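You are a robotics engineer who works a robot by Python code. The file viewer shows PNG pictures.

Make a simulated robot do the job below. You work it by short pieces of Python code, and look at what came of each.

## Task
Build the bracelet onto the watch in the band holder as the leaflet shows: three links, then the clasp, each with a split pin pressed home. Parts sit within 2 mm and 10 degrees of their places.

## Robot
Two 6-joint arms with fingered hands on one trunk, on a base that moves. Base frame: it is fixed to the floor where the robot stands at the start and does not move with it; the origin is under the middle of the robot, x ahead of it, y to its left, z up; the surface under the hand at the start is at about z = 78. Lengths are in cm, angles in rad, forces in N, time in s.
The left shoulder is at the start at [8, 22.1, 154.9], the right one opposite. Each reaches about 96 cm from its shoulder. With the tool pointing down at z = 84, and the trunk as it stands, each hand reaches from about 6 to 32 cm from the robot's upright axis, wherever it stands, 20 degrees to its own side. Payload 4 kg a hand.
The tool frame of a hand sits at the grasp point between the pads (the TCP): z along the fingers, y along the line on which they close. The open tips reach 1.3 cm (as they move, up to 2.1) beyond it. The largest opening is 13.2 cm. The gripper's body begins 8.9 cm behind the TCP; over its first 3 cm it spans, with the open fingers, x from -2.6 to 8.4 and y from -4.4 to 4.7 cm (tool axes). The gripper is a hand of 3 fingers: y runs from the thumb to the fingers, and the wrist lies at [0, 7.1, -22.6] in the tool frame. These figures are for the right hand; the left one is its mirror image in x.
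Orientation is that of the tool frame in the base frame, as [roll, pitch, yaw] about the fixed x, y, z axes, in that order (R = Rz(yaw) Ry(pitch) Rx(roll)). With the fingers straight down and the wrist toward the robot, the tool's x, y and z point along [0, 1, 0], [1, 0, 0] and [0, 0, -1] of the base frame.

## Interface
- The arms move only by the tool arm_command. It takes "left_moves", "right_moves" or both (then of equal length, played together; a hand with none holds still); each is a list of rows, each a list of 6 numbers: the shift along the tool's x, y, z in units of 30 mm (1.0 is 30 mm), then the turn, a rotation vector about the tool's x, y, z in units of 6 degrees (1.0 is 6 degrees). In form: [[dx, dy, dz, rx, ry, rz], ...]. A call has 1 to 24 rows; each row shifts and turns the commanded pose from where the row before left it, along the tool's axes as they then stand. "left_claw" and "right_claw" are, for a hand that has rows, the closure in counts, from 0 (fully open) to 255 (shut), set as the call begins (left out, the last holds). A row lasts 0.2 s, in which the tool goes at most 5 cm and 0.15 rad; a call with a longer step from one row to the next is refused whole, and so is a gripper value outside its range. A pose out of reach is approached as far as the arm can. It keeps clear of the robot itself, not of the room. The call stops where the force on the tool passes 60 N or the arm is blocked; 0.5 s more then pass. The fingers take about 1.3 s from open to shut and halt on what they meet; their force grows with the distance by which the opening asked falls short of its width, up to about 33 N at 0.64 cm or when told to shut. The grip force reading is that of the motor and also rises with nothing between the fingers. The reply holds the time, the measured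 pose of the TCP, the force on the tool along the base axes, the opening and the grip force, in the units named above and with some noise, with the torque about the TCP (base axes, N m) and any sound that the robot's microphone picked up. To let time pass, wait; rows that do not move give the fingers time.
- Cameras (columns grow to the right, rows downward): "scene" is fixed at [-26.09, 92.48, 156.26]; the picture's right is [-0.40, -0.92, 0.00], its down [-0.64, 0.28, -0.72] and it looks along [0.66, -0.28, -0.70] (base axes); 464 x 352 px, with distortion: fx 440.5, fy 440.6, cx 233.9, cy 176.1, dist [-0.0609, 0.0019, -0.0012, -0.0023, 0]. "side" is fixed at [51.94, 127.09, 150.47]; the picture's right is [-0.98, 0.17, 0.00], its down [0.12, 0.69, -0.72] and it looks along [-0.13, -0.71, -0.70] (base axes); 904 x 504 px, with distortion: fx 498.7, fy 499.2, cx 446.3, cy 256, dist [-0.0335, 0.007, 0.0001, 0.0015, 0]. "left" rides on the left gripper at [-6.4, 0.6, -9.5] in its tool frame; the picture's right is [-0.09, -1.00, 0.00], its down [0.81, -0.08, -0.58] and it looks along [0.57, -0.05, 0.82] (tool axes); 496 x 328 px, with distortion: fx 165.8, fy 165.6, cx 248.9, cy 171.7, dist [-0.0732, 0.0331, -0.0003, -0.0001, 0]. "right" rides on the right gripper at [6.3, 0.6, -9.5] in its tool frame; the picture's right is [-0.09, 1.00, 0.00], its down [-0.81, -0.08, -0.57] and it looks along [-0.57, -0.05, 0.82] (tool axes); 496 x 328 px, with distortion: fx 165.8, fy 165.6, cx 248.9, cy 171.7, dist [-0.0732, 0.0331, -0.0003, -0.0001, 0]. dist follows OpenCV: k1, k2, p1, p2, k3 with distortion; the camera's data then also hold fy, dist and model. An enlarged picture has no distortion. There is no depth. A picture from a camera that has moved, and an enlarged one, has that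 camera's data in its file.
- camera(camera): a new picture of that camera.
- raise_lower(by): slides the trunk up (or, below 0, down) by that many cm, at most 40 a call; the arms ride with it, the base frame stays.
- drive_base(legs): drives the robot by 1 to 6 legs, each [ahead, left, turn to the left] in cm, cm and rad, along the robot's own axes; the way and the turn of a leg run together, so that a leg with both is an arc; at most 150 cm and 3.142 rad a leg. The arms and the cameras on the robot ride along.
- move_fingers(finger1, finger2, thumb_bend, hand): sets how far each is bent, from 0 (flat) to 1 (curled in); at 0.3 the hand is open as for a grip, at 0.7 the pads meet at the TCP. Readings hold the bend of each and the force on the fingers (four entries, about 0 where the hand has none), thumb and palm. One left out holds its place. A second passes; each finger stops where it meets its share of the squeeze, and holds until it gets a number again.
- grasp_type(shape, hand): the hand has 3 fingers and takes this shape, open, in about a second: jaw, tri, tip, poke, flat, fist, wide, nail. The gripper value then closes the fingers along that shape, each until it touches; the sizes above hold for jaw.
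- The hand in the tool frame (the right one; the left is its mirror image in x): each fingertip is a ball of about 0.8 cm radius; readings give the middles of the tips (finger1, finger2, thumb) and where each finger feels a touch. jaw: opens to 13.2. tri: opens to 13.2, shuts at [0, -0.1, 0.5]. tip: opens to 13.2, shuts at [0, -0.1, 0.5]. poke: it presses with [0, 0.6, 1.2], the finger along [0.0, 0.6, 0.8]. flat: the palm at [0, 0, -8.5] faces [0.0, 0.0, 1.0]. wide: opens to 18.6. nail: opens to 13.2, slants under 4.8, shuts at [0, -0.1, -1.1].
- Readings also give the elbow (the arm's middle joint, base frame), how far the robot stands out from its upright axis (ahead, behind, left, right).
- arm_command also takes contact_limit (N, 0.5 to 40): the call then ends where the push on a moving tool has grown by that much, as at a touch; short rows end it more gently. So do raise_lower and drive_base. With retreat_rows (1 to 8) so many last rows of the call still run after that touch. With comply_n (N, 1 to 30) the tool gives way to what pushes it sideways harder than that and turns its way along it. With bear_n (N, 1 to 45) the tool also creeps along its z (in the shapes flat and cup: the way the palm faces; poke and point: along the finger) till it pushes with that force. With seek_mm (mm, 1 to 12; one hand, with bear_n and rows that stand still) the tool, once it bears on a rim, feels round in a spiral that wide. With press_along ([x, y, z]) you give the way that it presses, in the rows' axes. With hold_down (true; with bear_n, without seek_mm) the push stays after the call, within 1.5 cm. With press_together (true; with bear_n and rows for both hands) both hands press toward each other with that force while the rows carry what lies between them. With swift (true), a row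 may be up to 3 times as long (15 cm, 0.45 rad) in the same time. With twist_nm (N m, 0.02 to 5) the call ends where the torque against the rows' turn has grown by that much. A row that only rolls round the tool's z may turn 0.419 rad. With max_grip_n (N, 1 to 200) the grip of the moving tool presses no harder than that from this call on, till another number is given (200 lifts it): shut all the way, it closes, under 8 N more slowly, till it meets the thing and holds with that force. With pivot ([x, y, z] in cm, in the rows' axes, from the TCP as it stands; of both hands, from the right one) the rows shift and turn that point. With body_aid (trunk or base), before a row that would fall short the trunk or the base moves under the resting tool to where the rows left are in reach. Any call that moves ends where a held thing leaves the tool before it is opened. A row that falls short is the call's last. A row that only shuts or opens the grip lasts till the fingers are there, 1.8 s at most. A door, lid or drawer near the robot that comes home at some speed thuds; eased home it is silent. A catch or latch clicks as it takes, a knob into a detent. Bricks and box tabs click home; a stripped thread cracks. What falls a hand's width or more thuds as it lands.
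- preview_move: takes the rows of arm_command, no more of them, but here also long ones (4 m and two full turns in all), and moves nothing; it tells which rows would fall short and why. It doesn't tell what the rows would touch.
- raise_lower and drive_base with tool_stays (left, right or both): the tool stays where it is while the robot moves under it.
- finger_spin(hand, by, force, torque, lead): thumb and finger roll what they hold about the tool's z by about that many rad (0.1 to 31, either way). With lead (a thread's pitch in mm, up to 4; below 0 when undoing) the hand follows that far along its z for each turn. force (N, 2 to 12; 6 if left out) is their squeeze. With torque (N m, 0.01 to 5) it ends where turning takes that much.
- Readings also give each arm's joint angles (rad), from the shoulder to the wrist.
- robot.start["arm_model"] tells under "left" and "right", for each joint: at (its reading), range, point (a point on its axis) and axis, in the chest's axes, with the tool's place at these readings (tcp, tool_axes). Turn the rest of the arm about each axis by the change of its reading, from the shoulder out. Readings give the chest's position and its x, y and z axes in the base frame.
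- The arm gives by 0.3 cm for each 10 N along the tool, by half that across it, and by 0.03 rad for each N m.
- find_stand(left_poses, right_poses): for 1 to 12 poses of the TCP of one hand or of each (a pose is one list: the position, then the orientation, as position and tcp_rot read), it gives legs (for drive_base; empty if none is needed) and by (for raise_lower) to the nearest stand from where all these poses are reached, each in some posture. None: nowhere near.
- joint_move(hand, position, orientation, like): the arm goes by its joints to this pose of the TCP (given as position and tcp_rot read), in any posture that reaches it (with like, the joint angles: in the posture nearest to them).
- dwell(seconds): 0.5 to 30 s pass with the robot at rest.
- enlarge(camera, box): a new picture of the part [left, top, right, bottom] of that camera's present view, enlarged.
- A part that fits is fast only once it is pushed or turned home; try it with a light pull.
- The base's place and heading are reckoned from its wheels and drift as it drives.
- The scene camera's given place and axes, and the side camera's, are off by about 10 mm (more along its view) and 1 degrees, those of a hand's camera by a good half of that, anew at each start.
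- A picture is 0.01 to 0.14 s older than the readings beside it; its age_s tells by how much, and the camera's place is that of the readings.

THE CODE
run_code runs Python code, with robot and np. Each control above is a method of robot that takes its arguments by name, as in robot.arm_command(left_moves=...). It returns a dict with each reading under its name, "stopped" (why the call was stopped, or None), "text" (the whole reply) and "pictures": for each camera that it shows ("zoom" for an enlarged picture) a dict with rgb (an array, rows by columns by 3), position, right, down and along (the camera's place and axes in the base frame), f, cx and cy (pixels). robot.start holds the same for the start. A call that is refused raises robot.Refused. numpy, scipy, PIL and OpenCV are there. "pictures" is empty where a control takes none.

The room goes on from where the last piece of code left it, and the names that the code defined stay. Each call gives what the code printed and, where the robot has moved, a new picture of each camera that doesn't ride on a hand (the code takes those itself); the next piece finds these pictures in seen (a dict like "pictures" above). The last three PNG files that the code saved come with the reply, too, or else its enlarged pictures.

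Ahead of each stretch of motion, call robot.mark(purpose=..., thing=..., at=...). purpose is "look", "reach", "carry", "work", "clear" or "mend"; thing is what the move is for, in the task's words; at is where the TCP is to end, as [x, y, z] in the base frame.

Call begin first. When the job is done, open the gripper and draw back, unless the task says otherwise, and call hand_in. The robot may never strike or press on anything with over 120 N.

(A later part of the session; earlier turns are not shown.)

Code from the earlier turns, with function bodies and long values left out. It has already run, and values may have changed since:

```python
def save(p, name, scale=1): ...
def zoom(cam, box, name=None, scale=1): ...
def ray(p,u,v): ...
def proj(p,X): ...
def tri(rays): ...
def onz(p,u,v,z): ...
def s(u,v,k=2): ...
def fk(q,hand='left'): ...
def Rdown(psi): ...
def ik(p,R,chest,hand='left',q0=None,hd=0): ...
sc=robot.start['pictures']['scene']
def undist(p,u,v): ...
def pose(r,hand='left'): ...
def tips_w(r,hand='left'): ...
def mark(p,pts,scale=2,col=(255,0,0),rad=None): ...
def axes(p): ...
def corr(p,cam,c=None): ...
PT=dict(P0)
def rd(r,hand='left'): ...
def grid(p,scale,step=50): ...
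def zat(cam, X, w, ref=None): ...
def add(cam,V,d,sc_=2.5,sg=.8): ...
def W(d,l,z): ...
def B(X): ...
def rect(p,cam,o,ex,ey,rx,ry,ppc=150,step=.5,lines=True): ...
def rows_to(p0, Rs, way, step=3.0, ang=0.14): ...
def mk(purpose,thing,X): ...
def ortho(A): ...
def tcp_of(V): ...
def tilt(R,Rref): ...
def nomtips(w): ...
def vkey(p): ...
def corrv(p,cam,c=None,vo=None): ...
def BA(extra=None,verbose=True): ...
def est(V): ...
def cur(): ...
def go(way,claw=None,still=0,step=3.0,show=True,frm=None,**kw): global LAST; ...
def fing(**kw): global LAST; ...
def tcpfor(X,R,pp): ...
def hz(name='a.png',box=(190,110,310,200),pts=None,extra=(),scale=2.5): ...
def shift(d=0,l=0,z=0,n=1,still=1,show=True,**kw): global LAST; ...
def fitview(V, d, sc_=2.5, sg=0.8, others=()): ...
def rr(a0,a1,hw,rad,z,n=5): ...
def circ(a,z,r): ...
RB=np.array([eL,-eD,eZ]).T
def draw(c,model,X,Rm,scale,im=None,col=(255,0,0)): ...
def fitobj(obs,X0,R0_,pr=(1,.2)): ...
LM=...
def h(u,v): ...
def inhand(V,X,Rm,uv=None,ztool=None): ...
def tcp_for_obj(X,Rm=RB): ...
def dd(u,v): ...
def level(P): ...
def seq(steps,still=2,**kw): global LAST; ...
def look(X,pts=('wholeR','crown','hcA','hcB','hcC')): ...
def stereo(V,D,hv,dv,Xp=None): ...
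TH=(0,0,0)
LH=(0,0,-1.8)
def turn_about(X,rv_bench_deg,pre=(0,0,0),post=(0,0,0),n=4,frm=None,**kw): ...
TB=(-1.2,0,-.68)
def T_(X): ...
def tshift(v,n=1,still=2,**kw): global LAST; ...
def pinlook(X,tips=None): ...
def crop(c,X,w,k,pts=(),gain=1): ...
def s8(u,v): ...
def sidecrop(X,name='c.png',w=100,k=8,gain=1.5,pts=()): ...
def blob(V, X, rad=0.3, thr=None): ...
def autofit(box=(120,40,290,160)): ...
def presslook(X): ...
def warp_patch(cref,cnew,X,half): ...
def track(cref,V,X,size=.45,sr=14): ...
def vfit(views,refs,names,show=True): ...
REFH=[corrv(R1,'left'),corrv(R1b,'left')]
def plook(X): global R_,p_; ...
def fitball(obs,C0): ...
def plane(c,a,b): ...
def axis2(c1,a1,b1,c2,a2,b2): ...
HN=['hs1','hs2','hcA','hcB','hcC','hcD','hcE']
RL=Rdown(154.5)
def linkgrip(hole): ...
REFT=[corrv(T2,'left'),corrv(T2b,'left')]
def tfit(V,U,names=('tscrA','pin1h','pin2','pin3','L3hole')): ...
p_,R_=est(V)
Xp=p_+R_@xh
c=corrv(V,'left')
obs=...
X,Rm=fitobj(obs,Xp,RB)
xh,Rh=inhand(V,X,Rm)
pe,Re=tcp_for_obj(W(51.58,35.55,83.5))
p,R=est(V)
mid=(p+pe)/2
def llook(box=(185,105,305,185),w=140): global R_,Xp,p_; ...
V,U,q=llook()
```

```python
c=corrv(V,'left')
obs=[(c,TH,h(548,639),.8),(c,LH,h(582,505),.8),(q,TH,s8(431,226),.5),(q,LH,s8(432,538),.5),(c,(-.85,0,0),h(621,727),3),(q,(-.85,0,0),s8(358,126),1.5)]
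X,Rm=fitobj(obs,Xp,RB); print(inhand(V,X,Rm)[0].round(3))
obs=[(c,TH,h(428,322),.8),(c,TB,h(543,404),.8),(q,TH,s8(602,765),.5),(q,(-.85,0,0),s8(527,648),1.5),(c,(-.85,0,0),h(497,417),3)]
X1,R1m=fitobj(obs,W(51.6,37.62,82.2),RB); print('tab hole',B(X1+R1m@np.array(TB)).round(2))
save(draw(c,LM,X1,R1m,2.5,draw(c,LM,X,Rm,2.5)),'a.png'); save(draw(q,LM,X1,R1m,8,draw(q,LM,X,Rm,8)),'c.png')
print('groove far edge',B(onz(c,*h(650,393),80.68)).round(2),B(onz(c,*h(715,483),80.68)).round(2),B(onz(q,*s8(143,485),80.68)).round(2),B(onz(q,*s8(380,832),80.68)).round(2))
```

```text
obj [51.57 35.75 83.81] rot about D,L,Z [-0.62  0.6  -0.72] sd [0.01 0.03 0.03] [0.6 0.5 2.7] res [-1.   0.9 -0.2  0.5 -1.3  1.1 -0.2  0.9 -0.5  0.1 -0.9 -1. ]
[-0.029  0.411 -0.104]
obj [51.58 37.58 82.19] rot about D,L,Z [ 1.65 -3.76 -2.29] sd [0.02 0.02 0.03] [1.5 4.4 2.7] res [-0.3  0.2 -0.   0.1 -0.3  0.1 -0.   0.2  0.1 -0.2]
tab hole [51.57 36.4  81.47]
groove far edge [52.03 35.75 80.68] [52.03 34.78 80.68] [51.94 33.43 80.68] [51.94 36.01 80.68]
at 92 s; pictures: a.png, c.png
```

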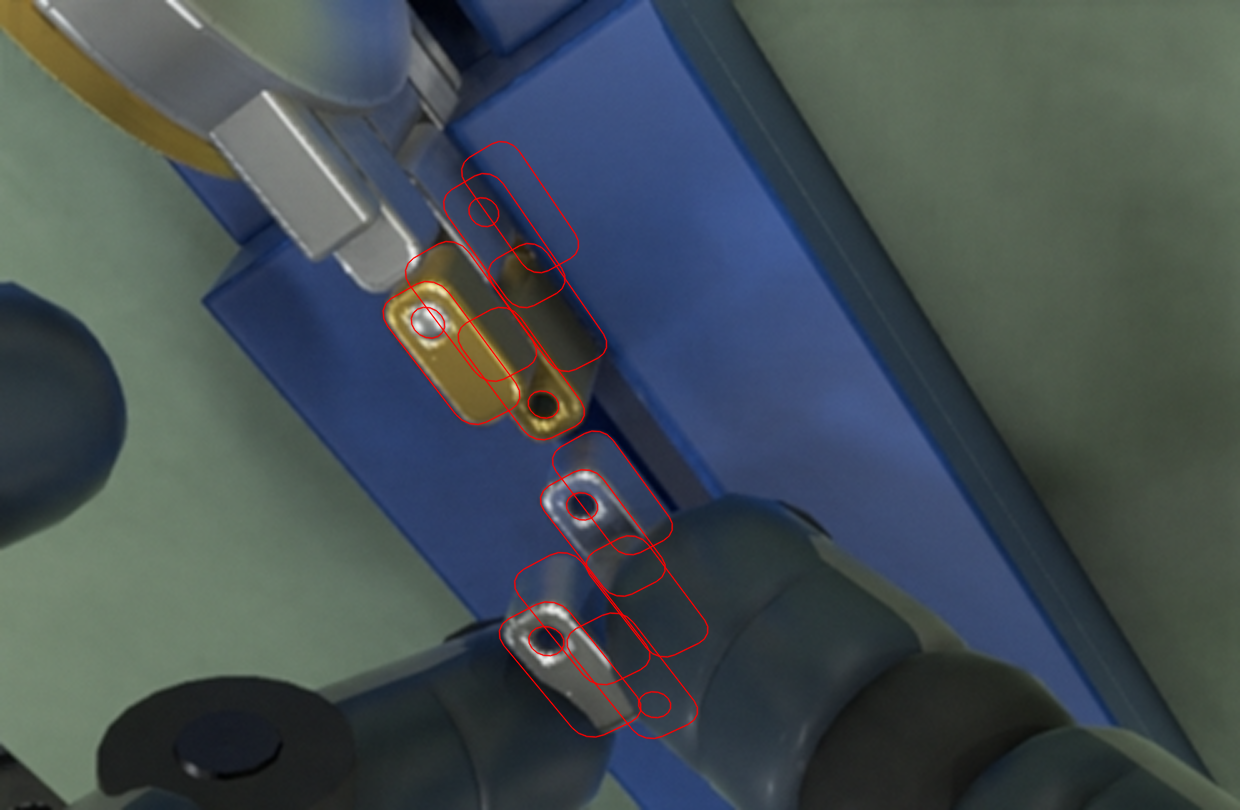

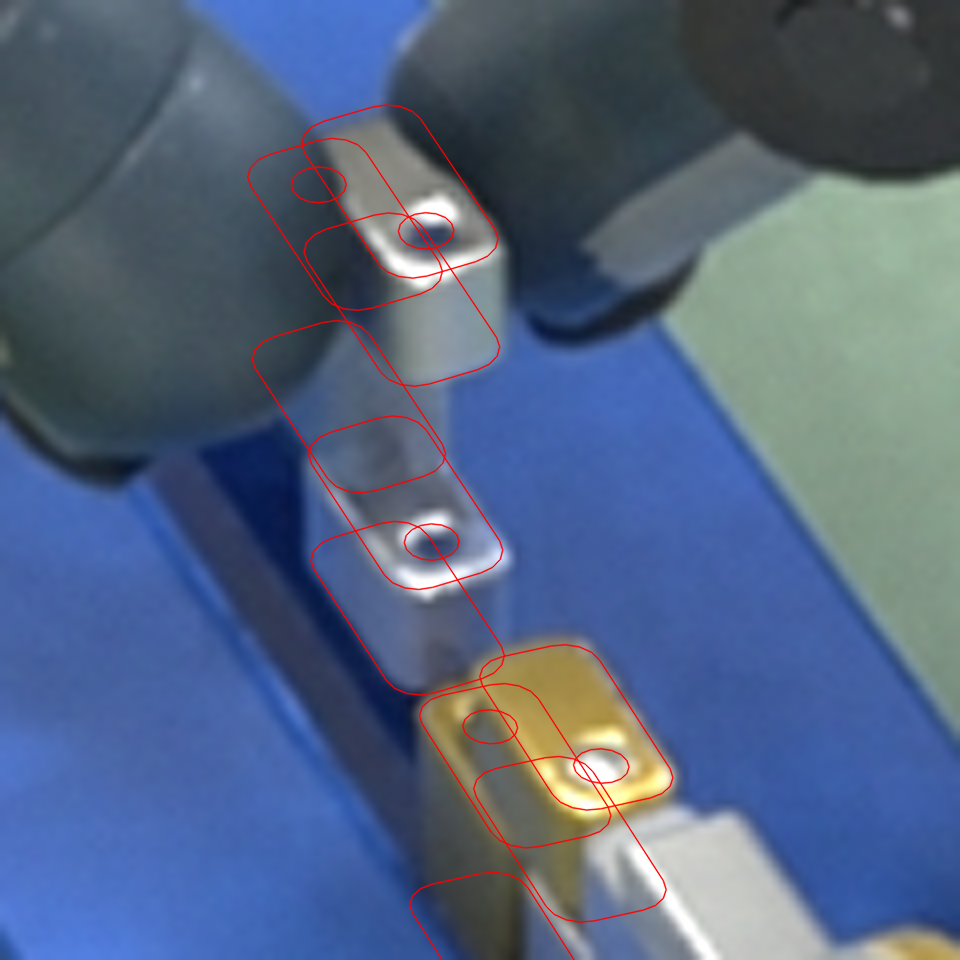

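```python
def scenecrop(X,name='b.png',w=130,k=7,gain=1.4,pts=()):
    D=corr(zat('scene',X,78,sc),'scene'); q,im=crop(D,X,w,k,pts,gain); save(im,name); return q
qs=scenecrop(W(51.57,36.3,82.3))
save(draw(qs,LM,X1,R1m,7,draw(qs,LM,X,Rm,7)),'a.png')
```

```text
at 92 s; pictures: b.png, a.png
```

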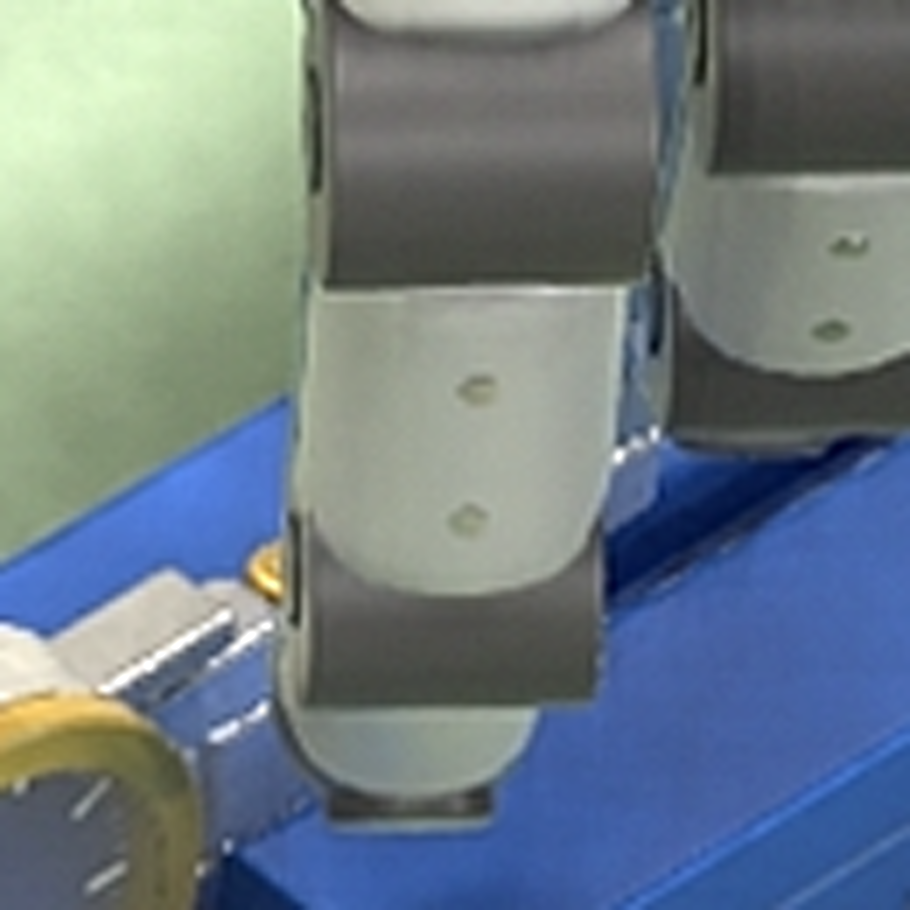

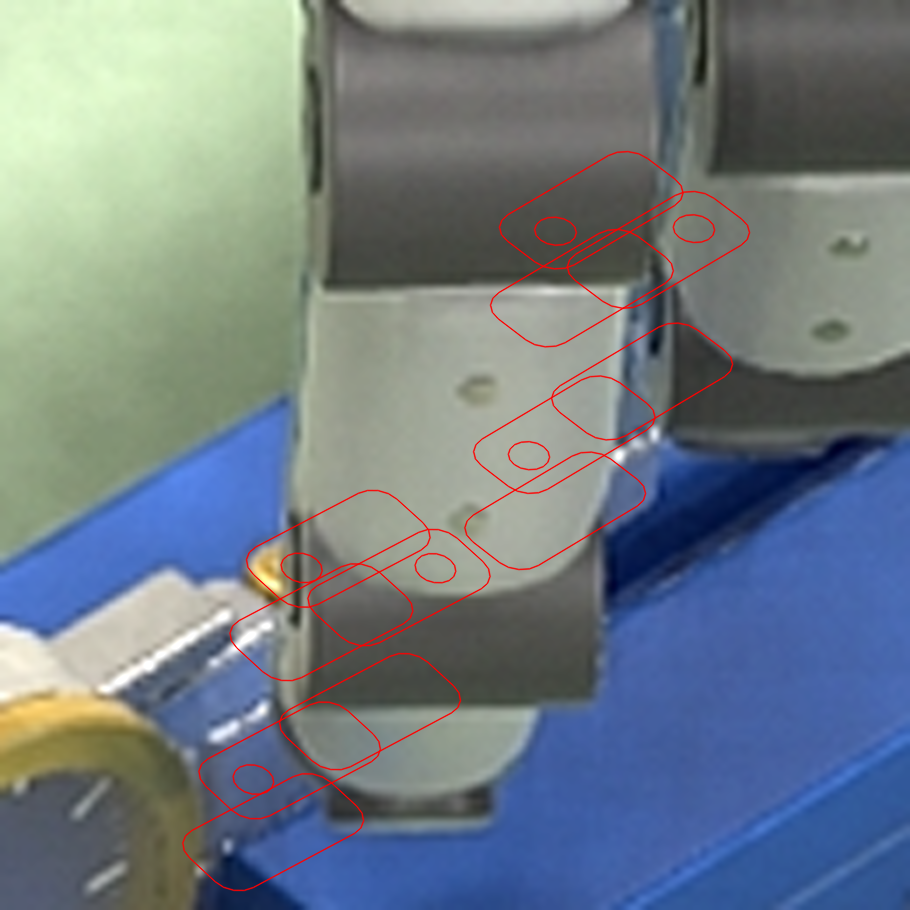

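```python
xh,_=inhand(V,X,Rm,ztool=0.0); Rh=est(V)[1].T@ortho(Rm+p_[0]*0+R_@Rh); p_,R_=est(V); Xc=B(p_+R_@xh); print(Xc)
d=np.array([51.58,35.6,83.25])-Xc
seq([(*d,2)],still=2)
V,U,q=llook()
c=corrv(V,'left'); print('hand px',(proj(c,Xp)+.5)*2.5-.5,(proj(c,Xp+R_@Rh@np.array(LH))+.5)*2.5-.5,'side px',(proj(q,Xp)+.5)*8-.5,(proj(q,Xp+R_@Rh@np.array(LH))+.5)*8-.5)
```

```text
[51.51074315 35.70029835 83.7059532 ]
t 92.7 stop None bench [51.98 35.37 83.14] rot [3.051, -0.039, -1.991] F [0.1, -0.1, 0.3] w 3.5 g 2.9
  tips [[-1.27, 4.06, 0.49], [1.19, 0.64, 0.47], [0.09, -0.86, 0.33]] ff [0.1, 2.9, 0.1, 0.1, 2.9, 0.0] q [0.792, 0.054, 0.0, 1.536, 0.586, -1.41, 1.899]
  meanF bench [-0.19 -0.02 -0.26]
   [None, [0.73, 0.21, 0.36], [0.51, -0.3, 0.37]] []
vfit ['hs2', 'hcA', 'hcB', 'hcD', 'hcE'] off [0.028 0.014 0.003] rms 0.17
pred link [51.63 35.54 83.24] [-0.39  0.39 -0.34]
hand px [545.92676413 640.76432062] [581.41670508 506.15893761] side px [442.06586947 242.99818735] [447.23397548 553.23897866]
at 93 s; pictures: scene, side, a.png, b.png, c.png
```

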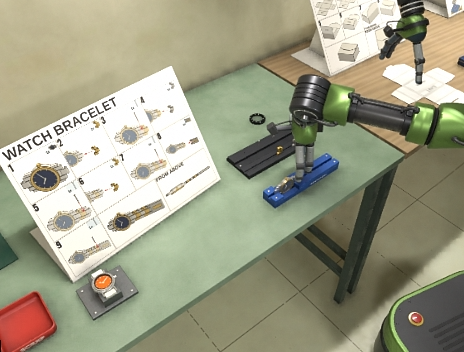

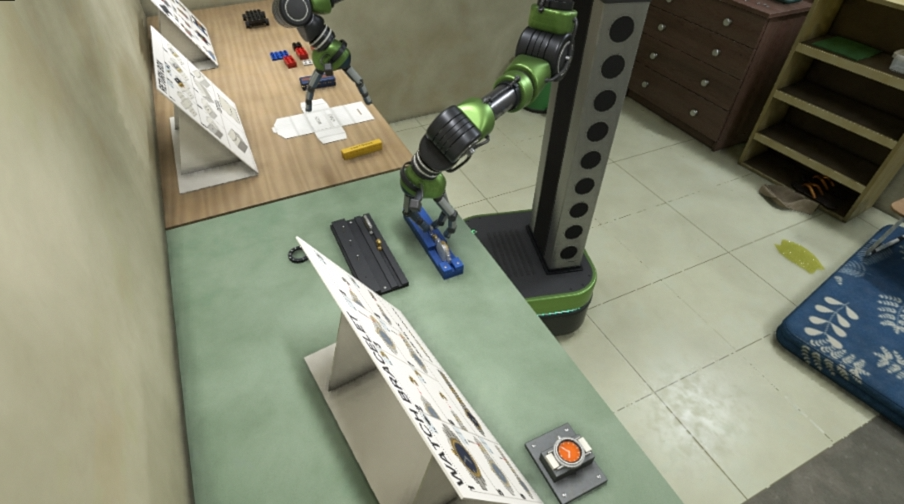

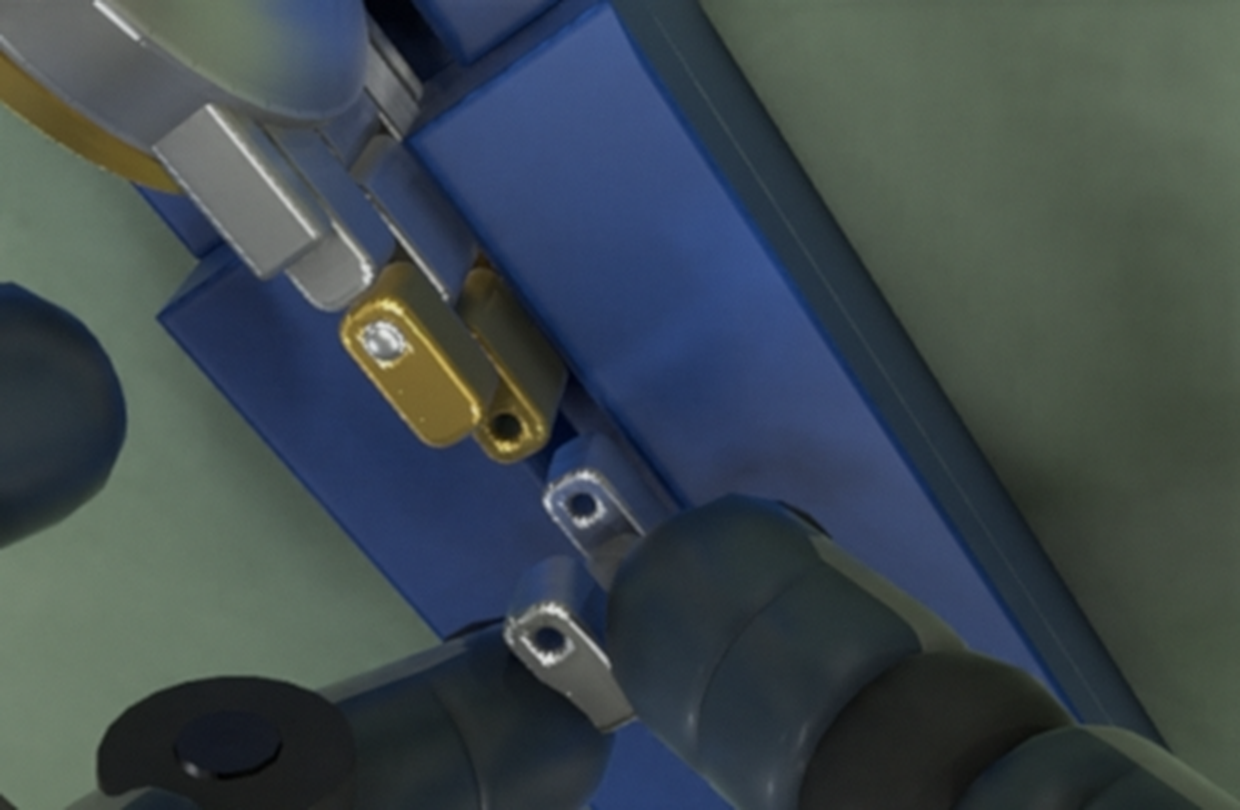

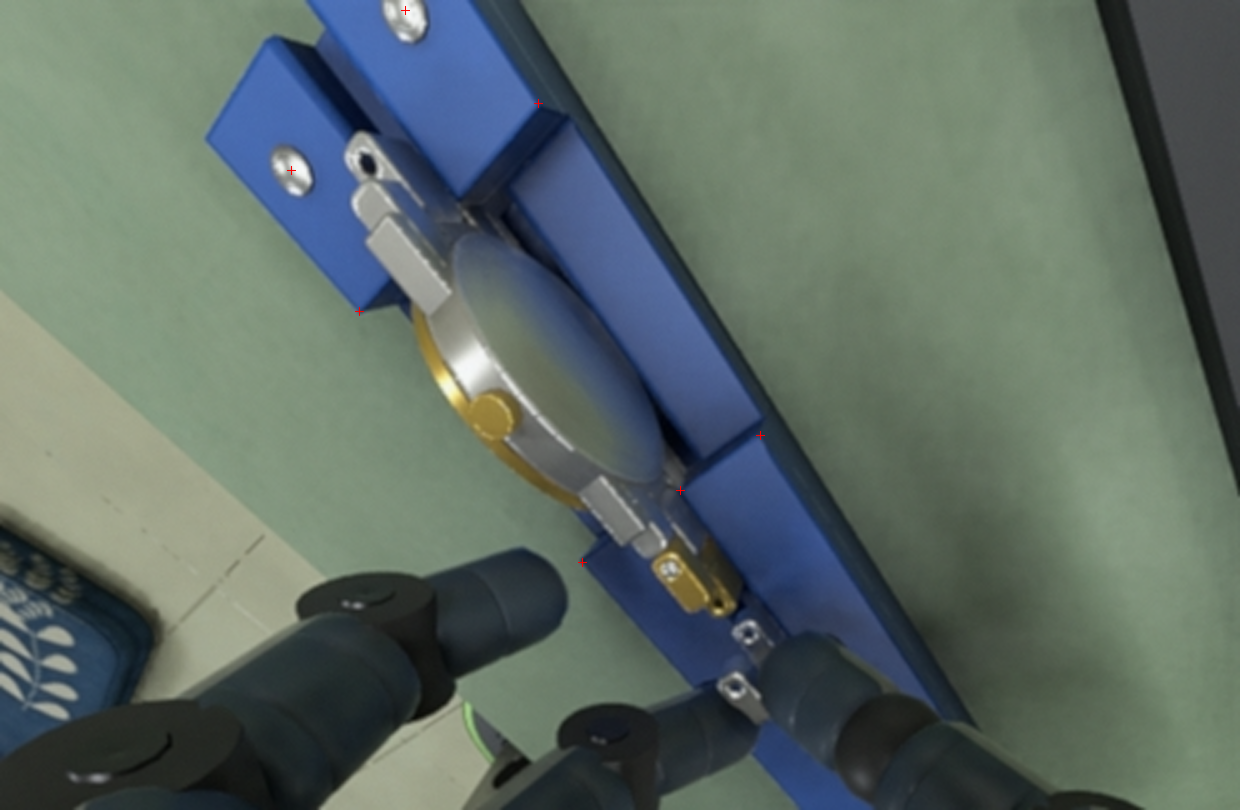

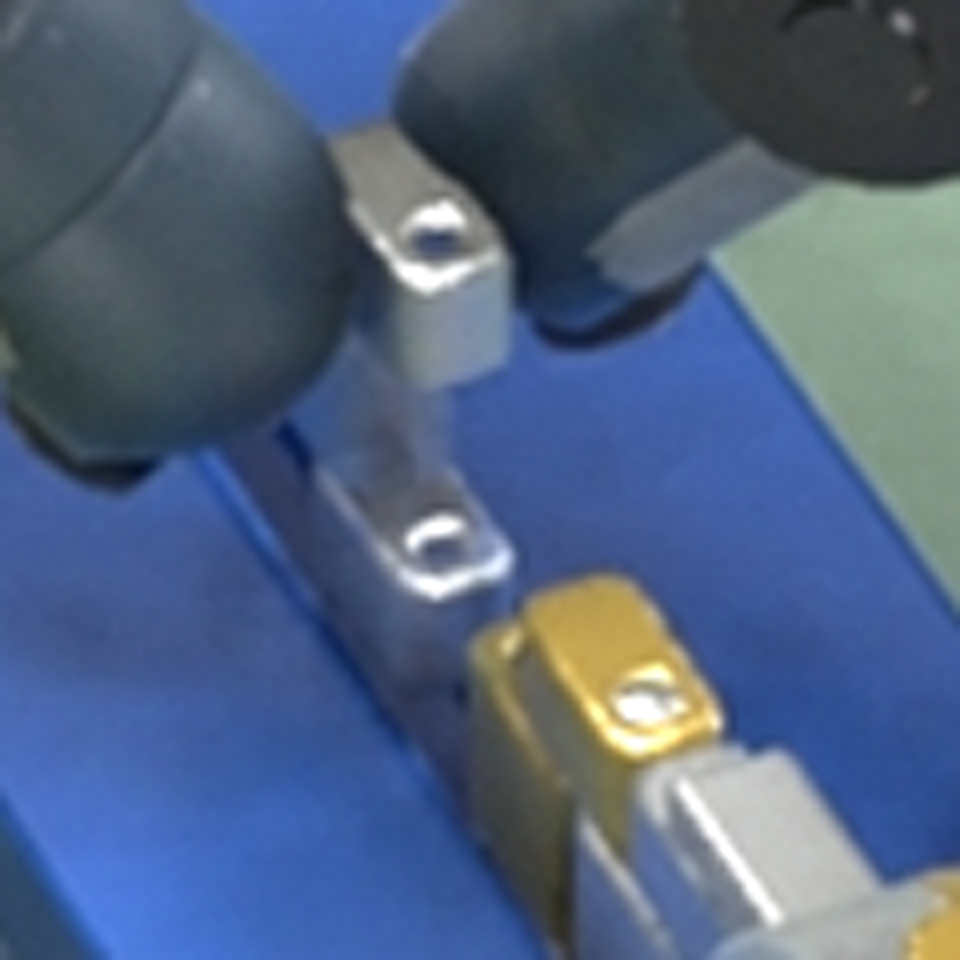

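```python
seq([(-.07,0,-.08,1),(0,0,-.85,5)],still=2,contact_limit=3)
V,U,q=llook()
c=corrv(V,'left'); print('hand px',(proj(c,Xp)+.5)*2.5-.5,(proj(c,Xp+R_@Rh@np.array(LH))+.5)*2.5-.5,'side px',(proj(q,Xp)+.5)*8-.5,(proj(q,Xp+R_@Rh@np.array(LH))+.5)*8-.5)
```

```text
t 94.5 stop None bench [51.96 35.45 82.24] rot [3.051, -0.039, -1.991] F [0.2, -1.2, 0.2] w 3.5 g 3.1
  tips [[-1.27, 4.06, 0.49], [1.19, 0.64, 0.47], [0.09, -0.86, 0.33]] ff [0.1, 3.0, 0.0, 0.0, 2.7, 0.1] q [0.792, 0.056, 0.0, 1.504, 0.59, -1.388, 1.881]
  meanF bench [-0.09 -0.31 -0.59]
   [None, [0.81, 0.17, 0.47], [0.44, -0.24, 0.44]] []
vfit ['hs2', 'hcA', 'hcB', 'hcD', 'hcE'] off [ 0.054  0.021 -0.053] rms 0.27
pred link [51.59 35.53 82.28] [-0.38  0.4  -0.38]
hand px [545.94701166 640.89004755] [581.43468937 506.27018711] side px [439.5132478  245.53945922] [444.64662602 551.90287389]
at 95 s; pictures: scene, side, a.png, b.png, c.png
```

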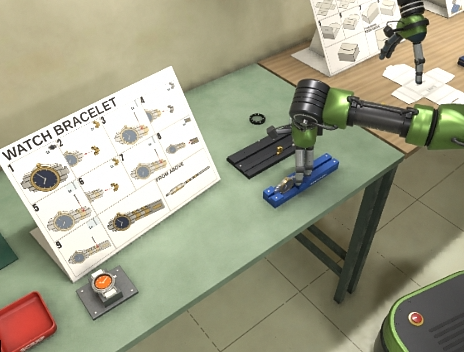

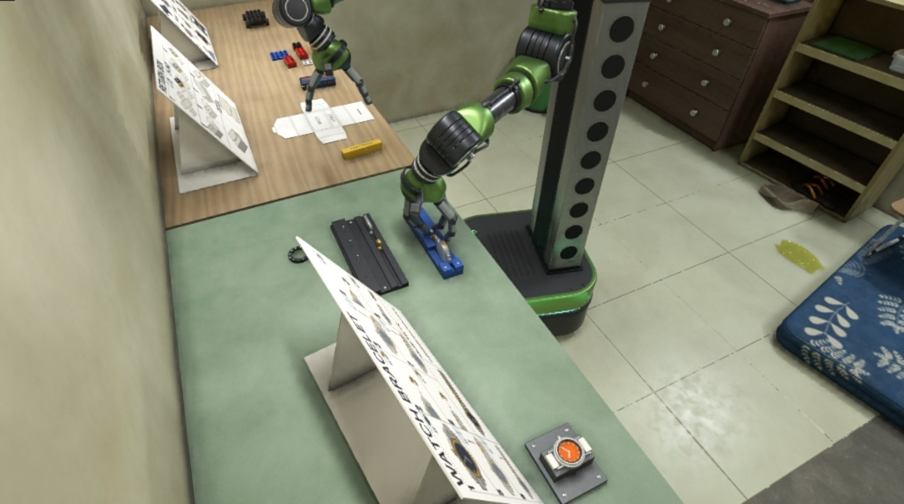

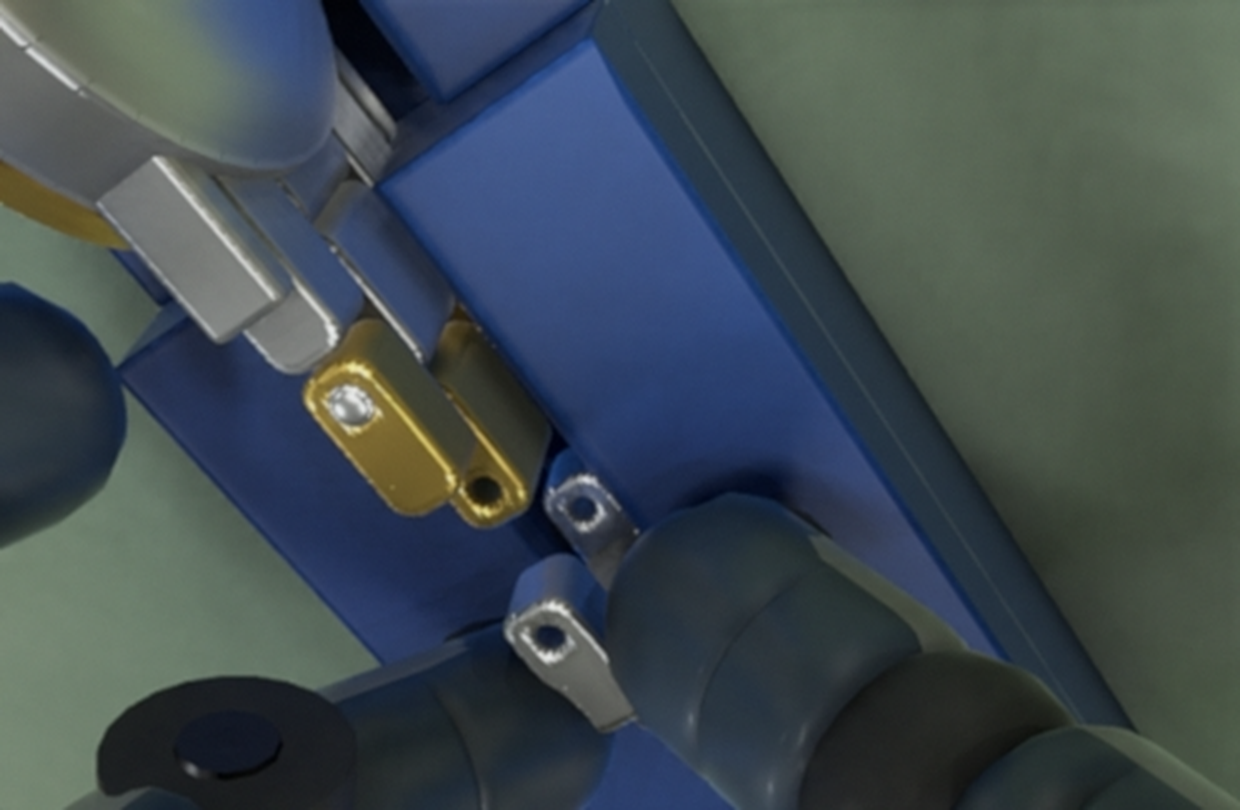

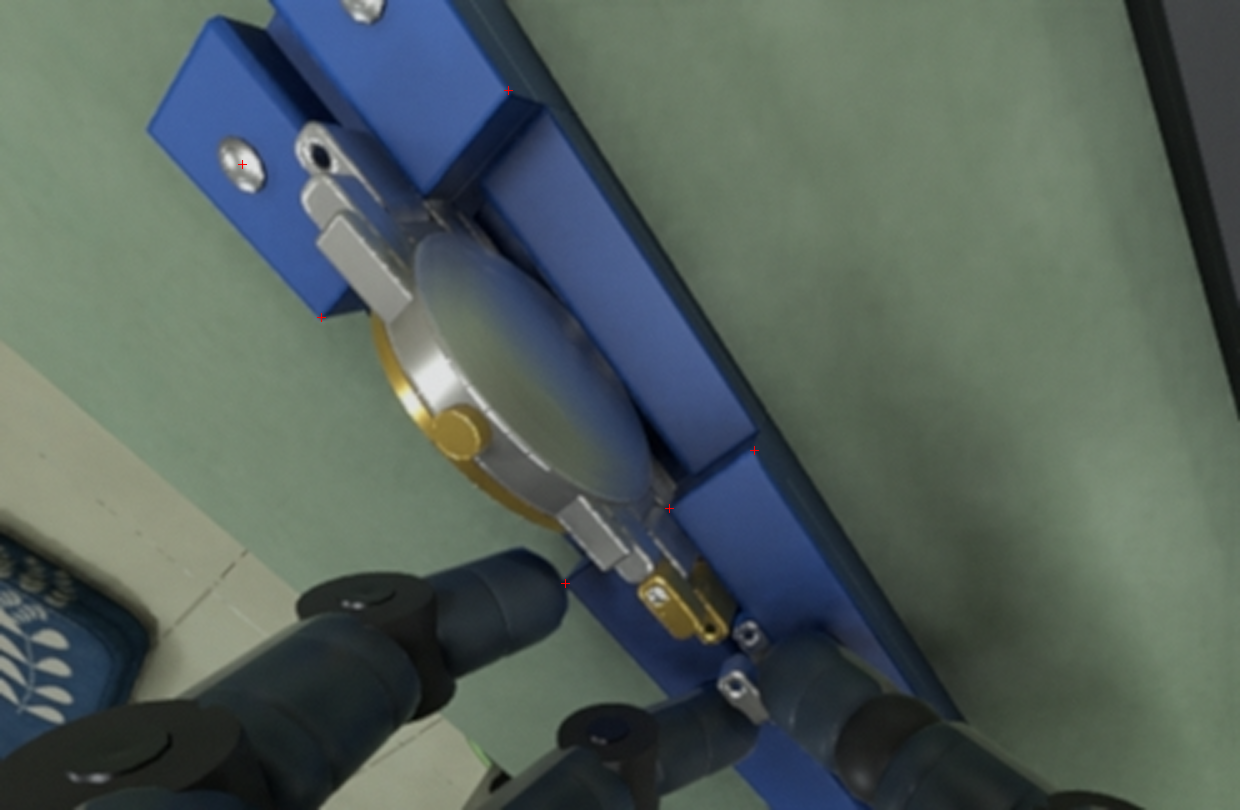

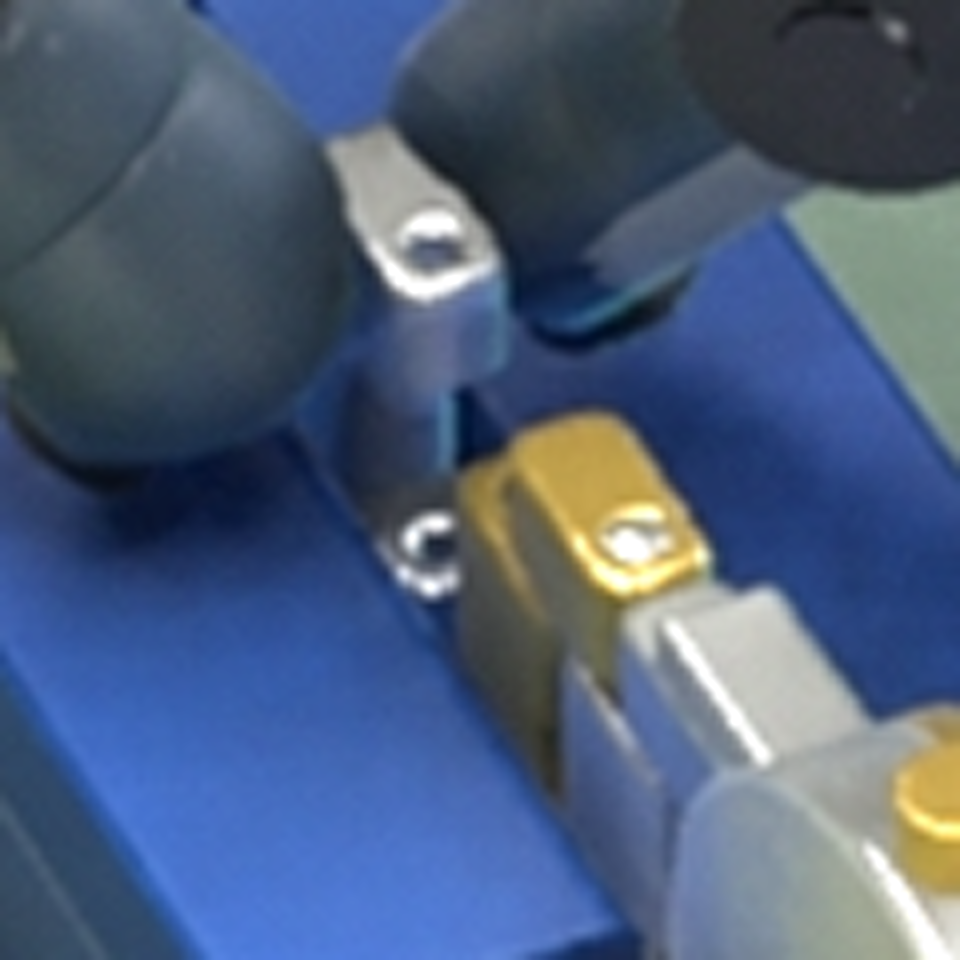

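```python
obs=[(c,TH,h(549,636),.8),(c,LH,h(582,508),.8),(q,TH,s8(432,242),.5),(q,LH,s8(435,545),.5),(c,(-.85,0,0),h(621,727),3),(q,(-.85,0,0),s8(358,131),1.5)]
X,Rm=fitobj(obs,Xp,RB); print(inhand(V,X,Rm)[0].round(3))
obs=[(c,TH,h(350,406),.8),(c,TB,h(485,491),.8),(q,TH,s8(637,539),.5),(q,(-.85,0,0),s8(563,420),1.5),(c,(-.85,0,0),h(430,508),3)]
X1,R1m=fitobj(obs,W(51.6,37.62,82.2),RB,pr=(1,.03)); print('tab hole',B(X1+R1m@np.array(TB)).round(2))
print('on z=82.2',B(onz(c,*h(549,636),82.2)).round(2),B(onz(c,*h(350,406),82.2)).round(2),B(onz(q,*s8(432,242),82.2)).round(2),B(onz(q,*s8(637,539),82.2)).round(2))
qs=scenecrop(W(51.57,36.3,82.0)); save(draw(qs,LM,X1,R1m,7,draw(qs,LM,X,Rm,7)),'a.png')
```

```text
obj [51.67 35.59 82.35] rot about D,L,Z [-1.59  1.4  -0.97] sd [0.02 0.03 0.03] [0.6 0.5 2.7] res [-0.5  0.6  0.5 -0.3 -0.7  0.7  0.7 -0.2 -0.4 -0.2 -0.4 -0.5]
[-0.044  0.4   -0.078]
obj [51.58 37.59 82.21] rot about D,L,Z [ 0.53 -0.11 -0.58] sd [0.02 0.02 0.03] [0.9 1.5 1. ] res [ 0.  -0.3  0.1  0.2  0.4 -0.3 -0.3  0.1  0.5 -0.3]
tab hole [51.57 36.4  81.52]
on z=82.2 [51.59 35.51 82.2 ] [51.57 37.59 82.2 ] [51.58 35.41 82.2 ] [51.58 37.58 82.2 ]
at 95 s; pictures: b.png, a.png
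```

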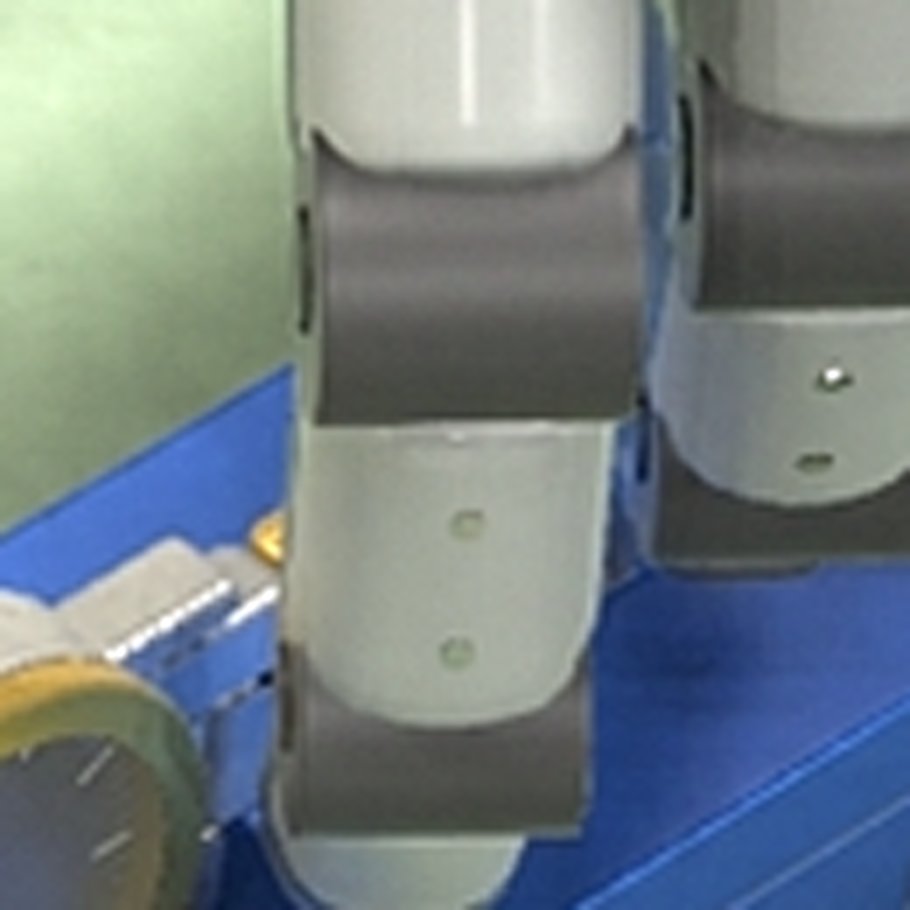

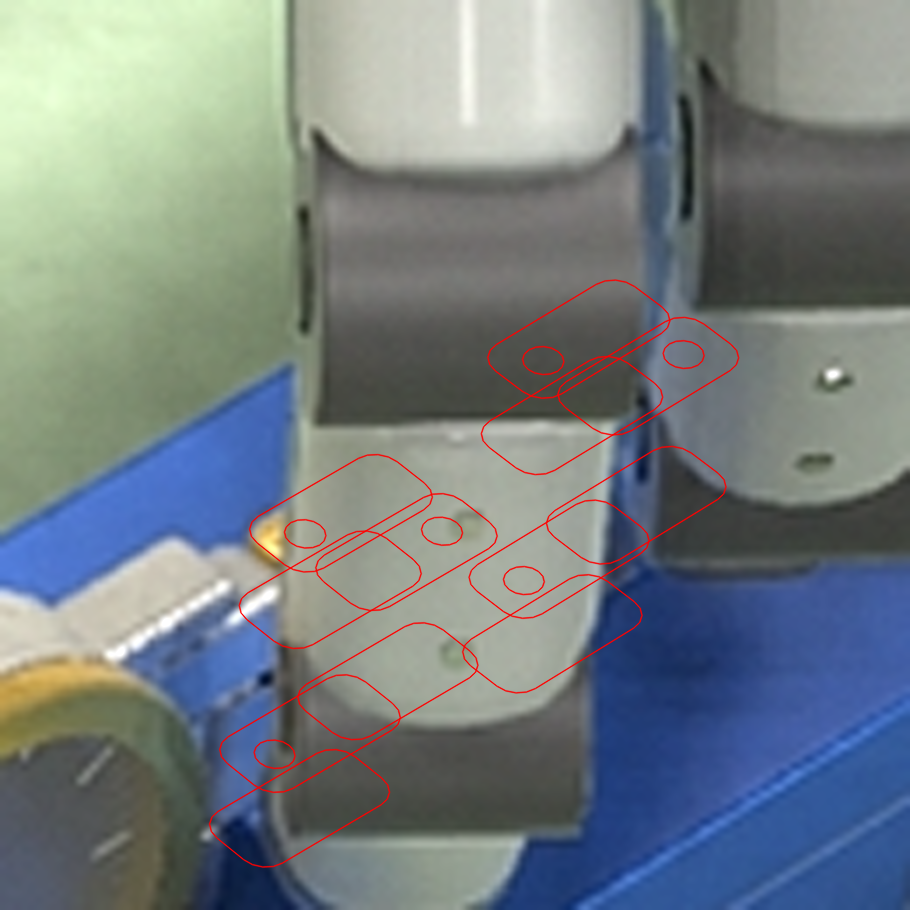

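```python
seq([(-.04,.1,-.1,2)],still=3)
V,U,q=llook()
def pxs():
    c=corrv(V,'left'); print('hand px',((proj(c,Xp)+.5)*2.5-.5).round(),((proj(c,Xp+R_@Rh@np.array(LH))+.5)*2.5-.5).round(),'side px',((proj(q,Xp)+.5)*8-.5).round(),((proj(q,Xp+R_@Rh@np.array(LH))+.5)*8-.5).round()); return c
c=pxs()
import os; os.remove('b.png')
```

```text
t 95.6 stop None bench [52.03 35.43 82.13] rot [3.051, -0.039, -1.991] F [0.0, 0.4, 0.4] w 3.5 g 3.0
  tips [[-1.27, 4.06, 0.49], [1.19, 0.64, 0.47], [0.09, -0.86, 0.33]] ff [0.0, 2.9, 0.0, 0.0, 2.9, 0.0] q [0.796, 0.059, 0.0, 1.499, 0.59, -1.386, 1.878]
  meanF bench [-0.   -0.19 -0.16]
   [None, [0.77, 0.23, 0.33], [0.52, -0.26, 0.38]] []
vfit ['hs2', 'hcA', 'hcB', 'hcD', 'hcE'] off [-0.136 -0.016  0.111] rms 0.25
pred link [51.6  35.68 82.18] [-0.39  0.41 -0.29]
hand px [546. 641.] [581. 506.] side px [438. 246.] [443. 552.]
at 96 s; pictures: scene, side, a.png, c.png
```

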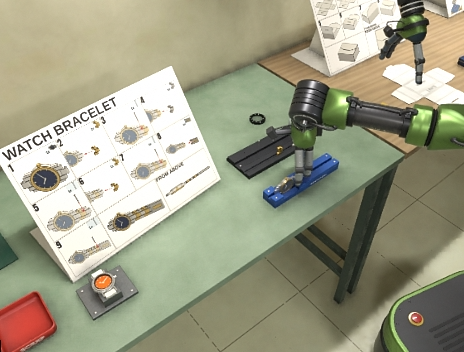

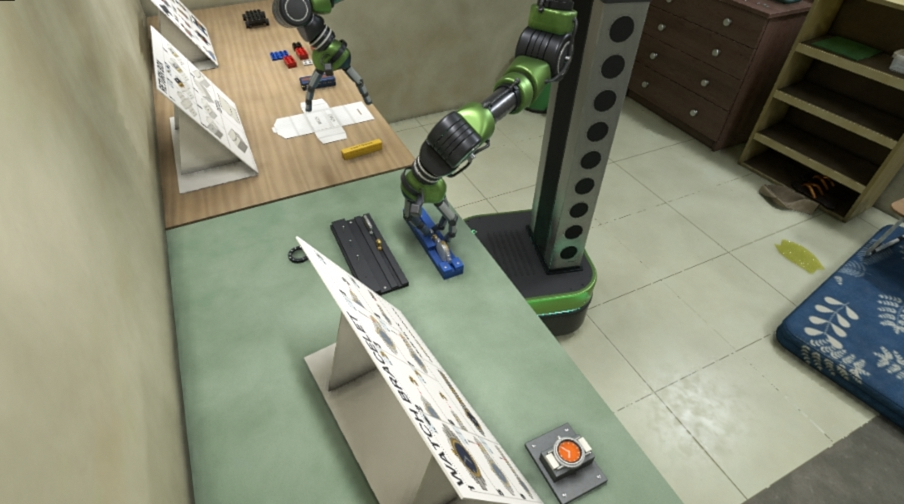

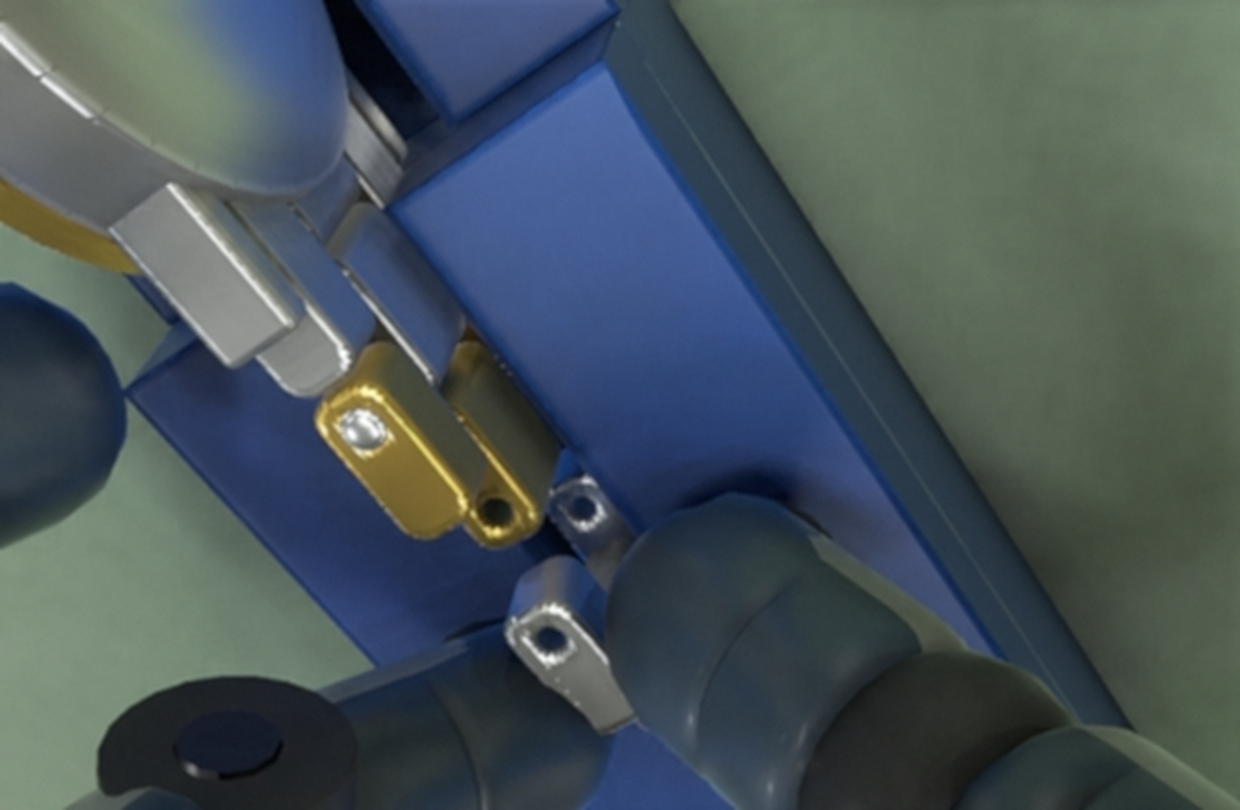

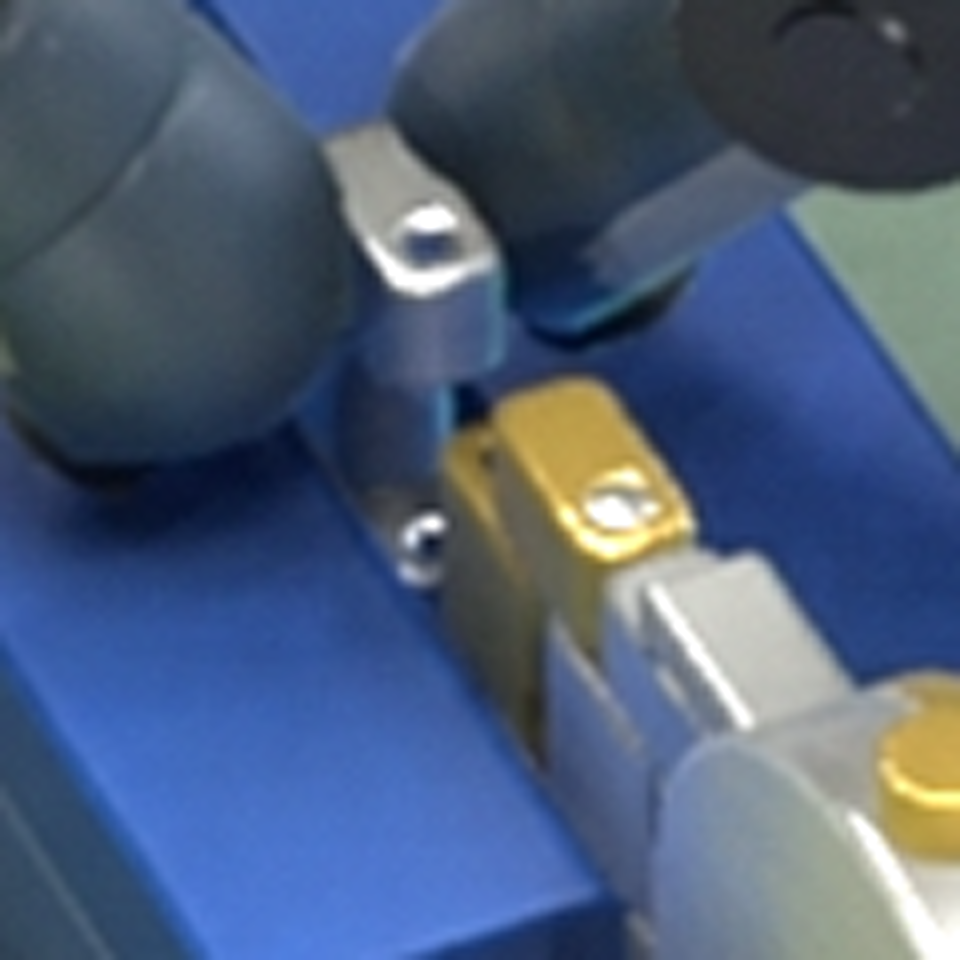

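```python
seq([(-.02,.36,0,4)],still=2)
V,U,q=llook(); c=pxs(); os.remove('b.png')
```

```text
t 96.9 stop None bench [51.95 35.67 82.11] rot [3.051, -0.039, -1.991] F [-0.5, -0.5, 0.6] w 3.5 g 3.5
  tips [[-1.27, 4.06, 0.49], [1.19, 0.64, 0.47], [0.09, -0.86, 0.33]] ff [0.1, 3.1, 0.0, 0.0, 3.0, 0.1] q [0.803, 0.063, 0.0, 1.494, 0.592, -1.389, 1.871]
  meanF bench [-0.39 -0.4  -0.25]
   [None, [0.87, 0.19, 0.38], [0.57, -0.34, 0.35]] []
vfit ['hs2', 'hcA', 'hcB', 'hcD', 'hcE'] off [-0.048  0.016  0.053] rms 0.31
pred link [51.59 35.97 82.18] [-0.38  0.37 -0.27]
hand px [546. 641.] [581. 506.] side px [438. 245.] [442. 551.]
at 97 s; pictures: scene, side, a.png, c.png
```

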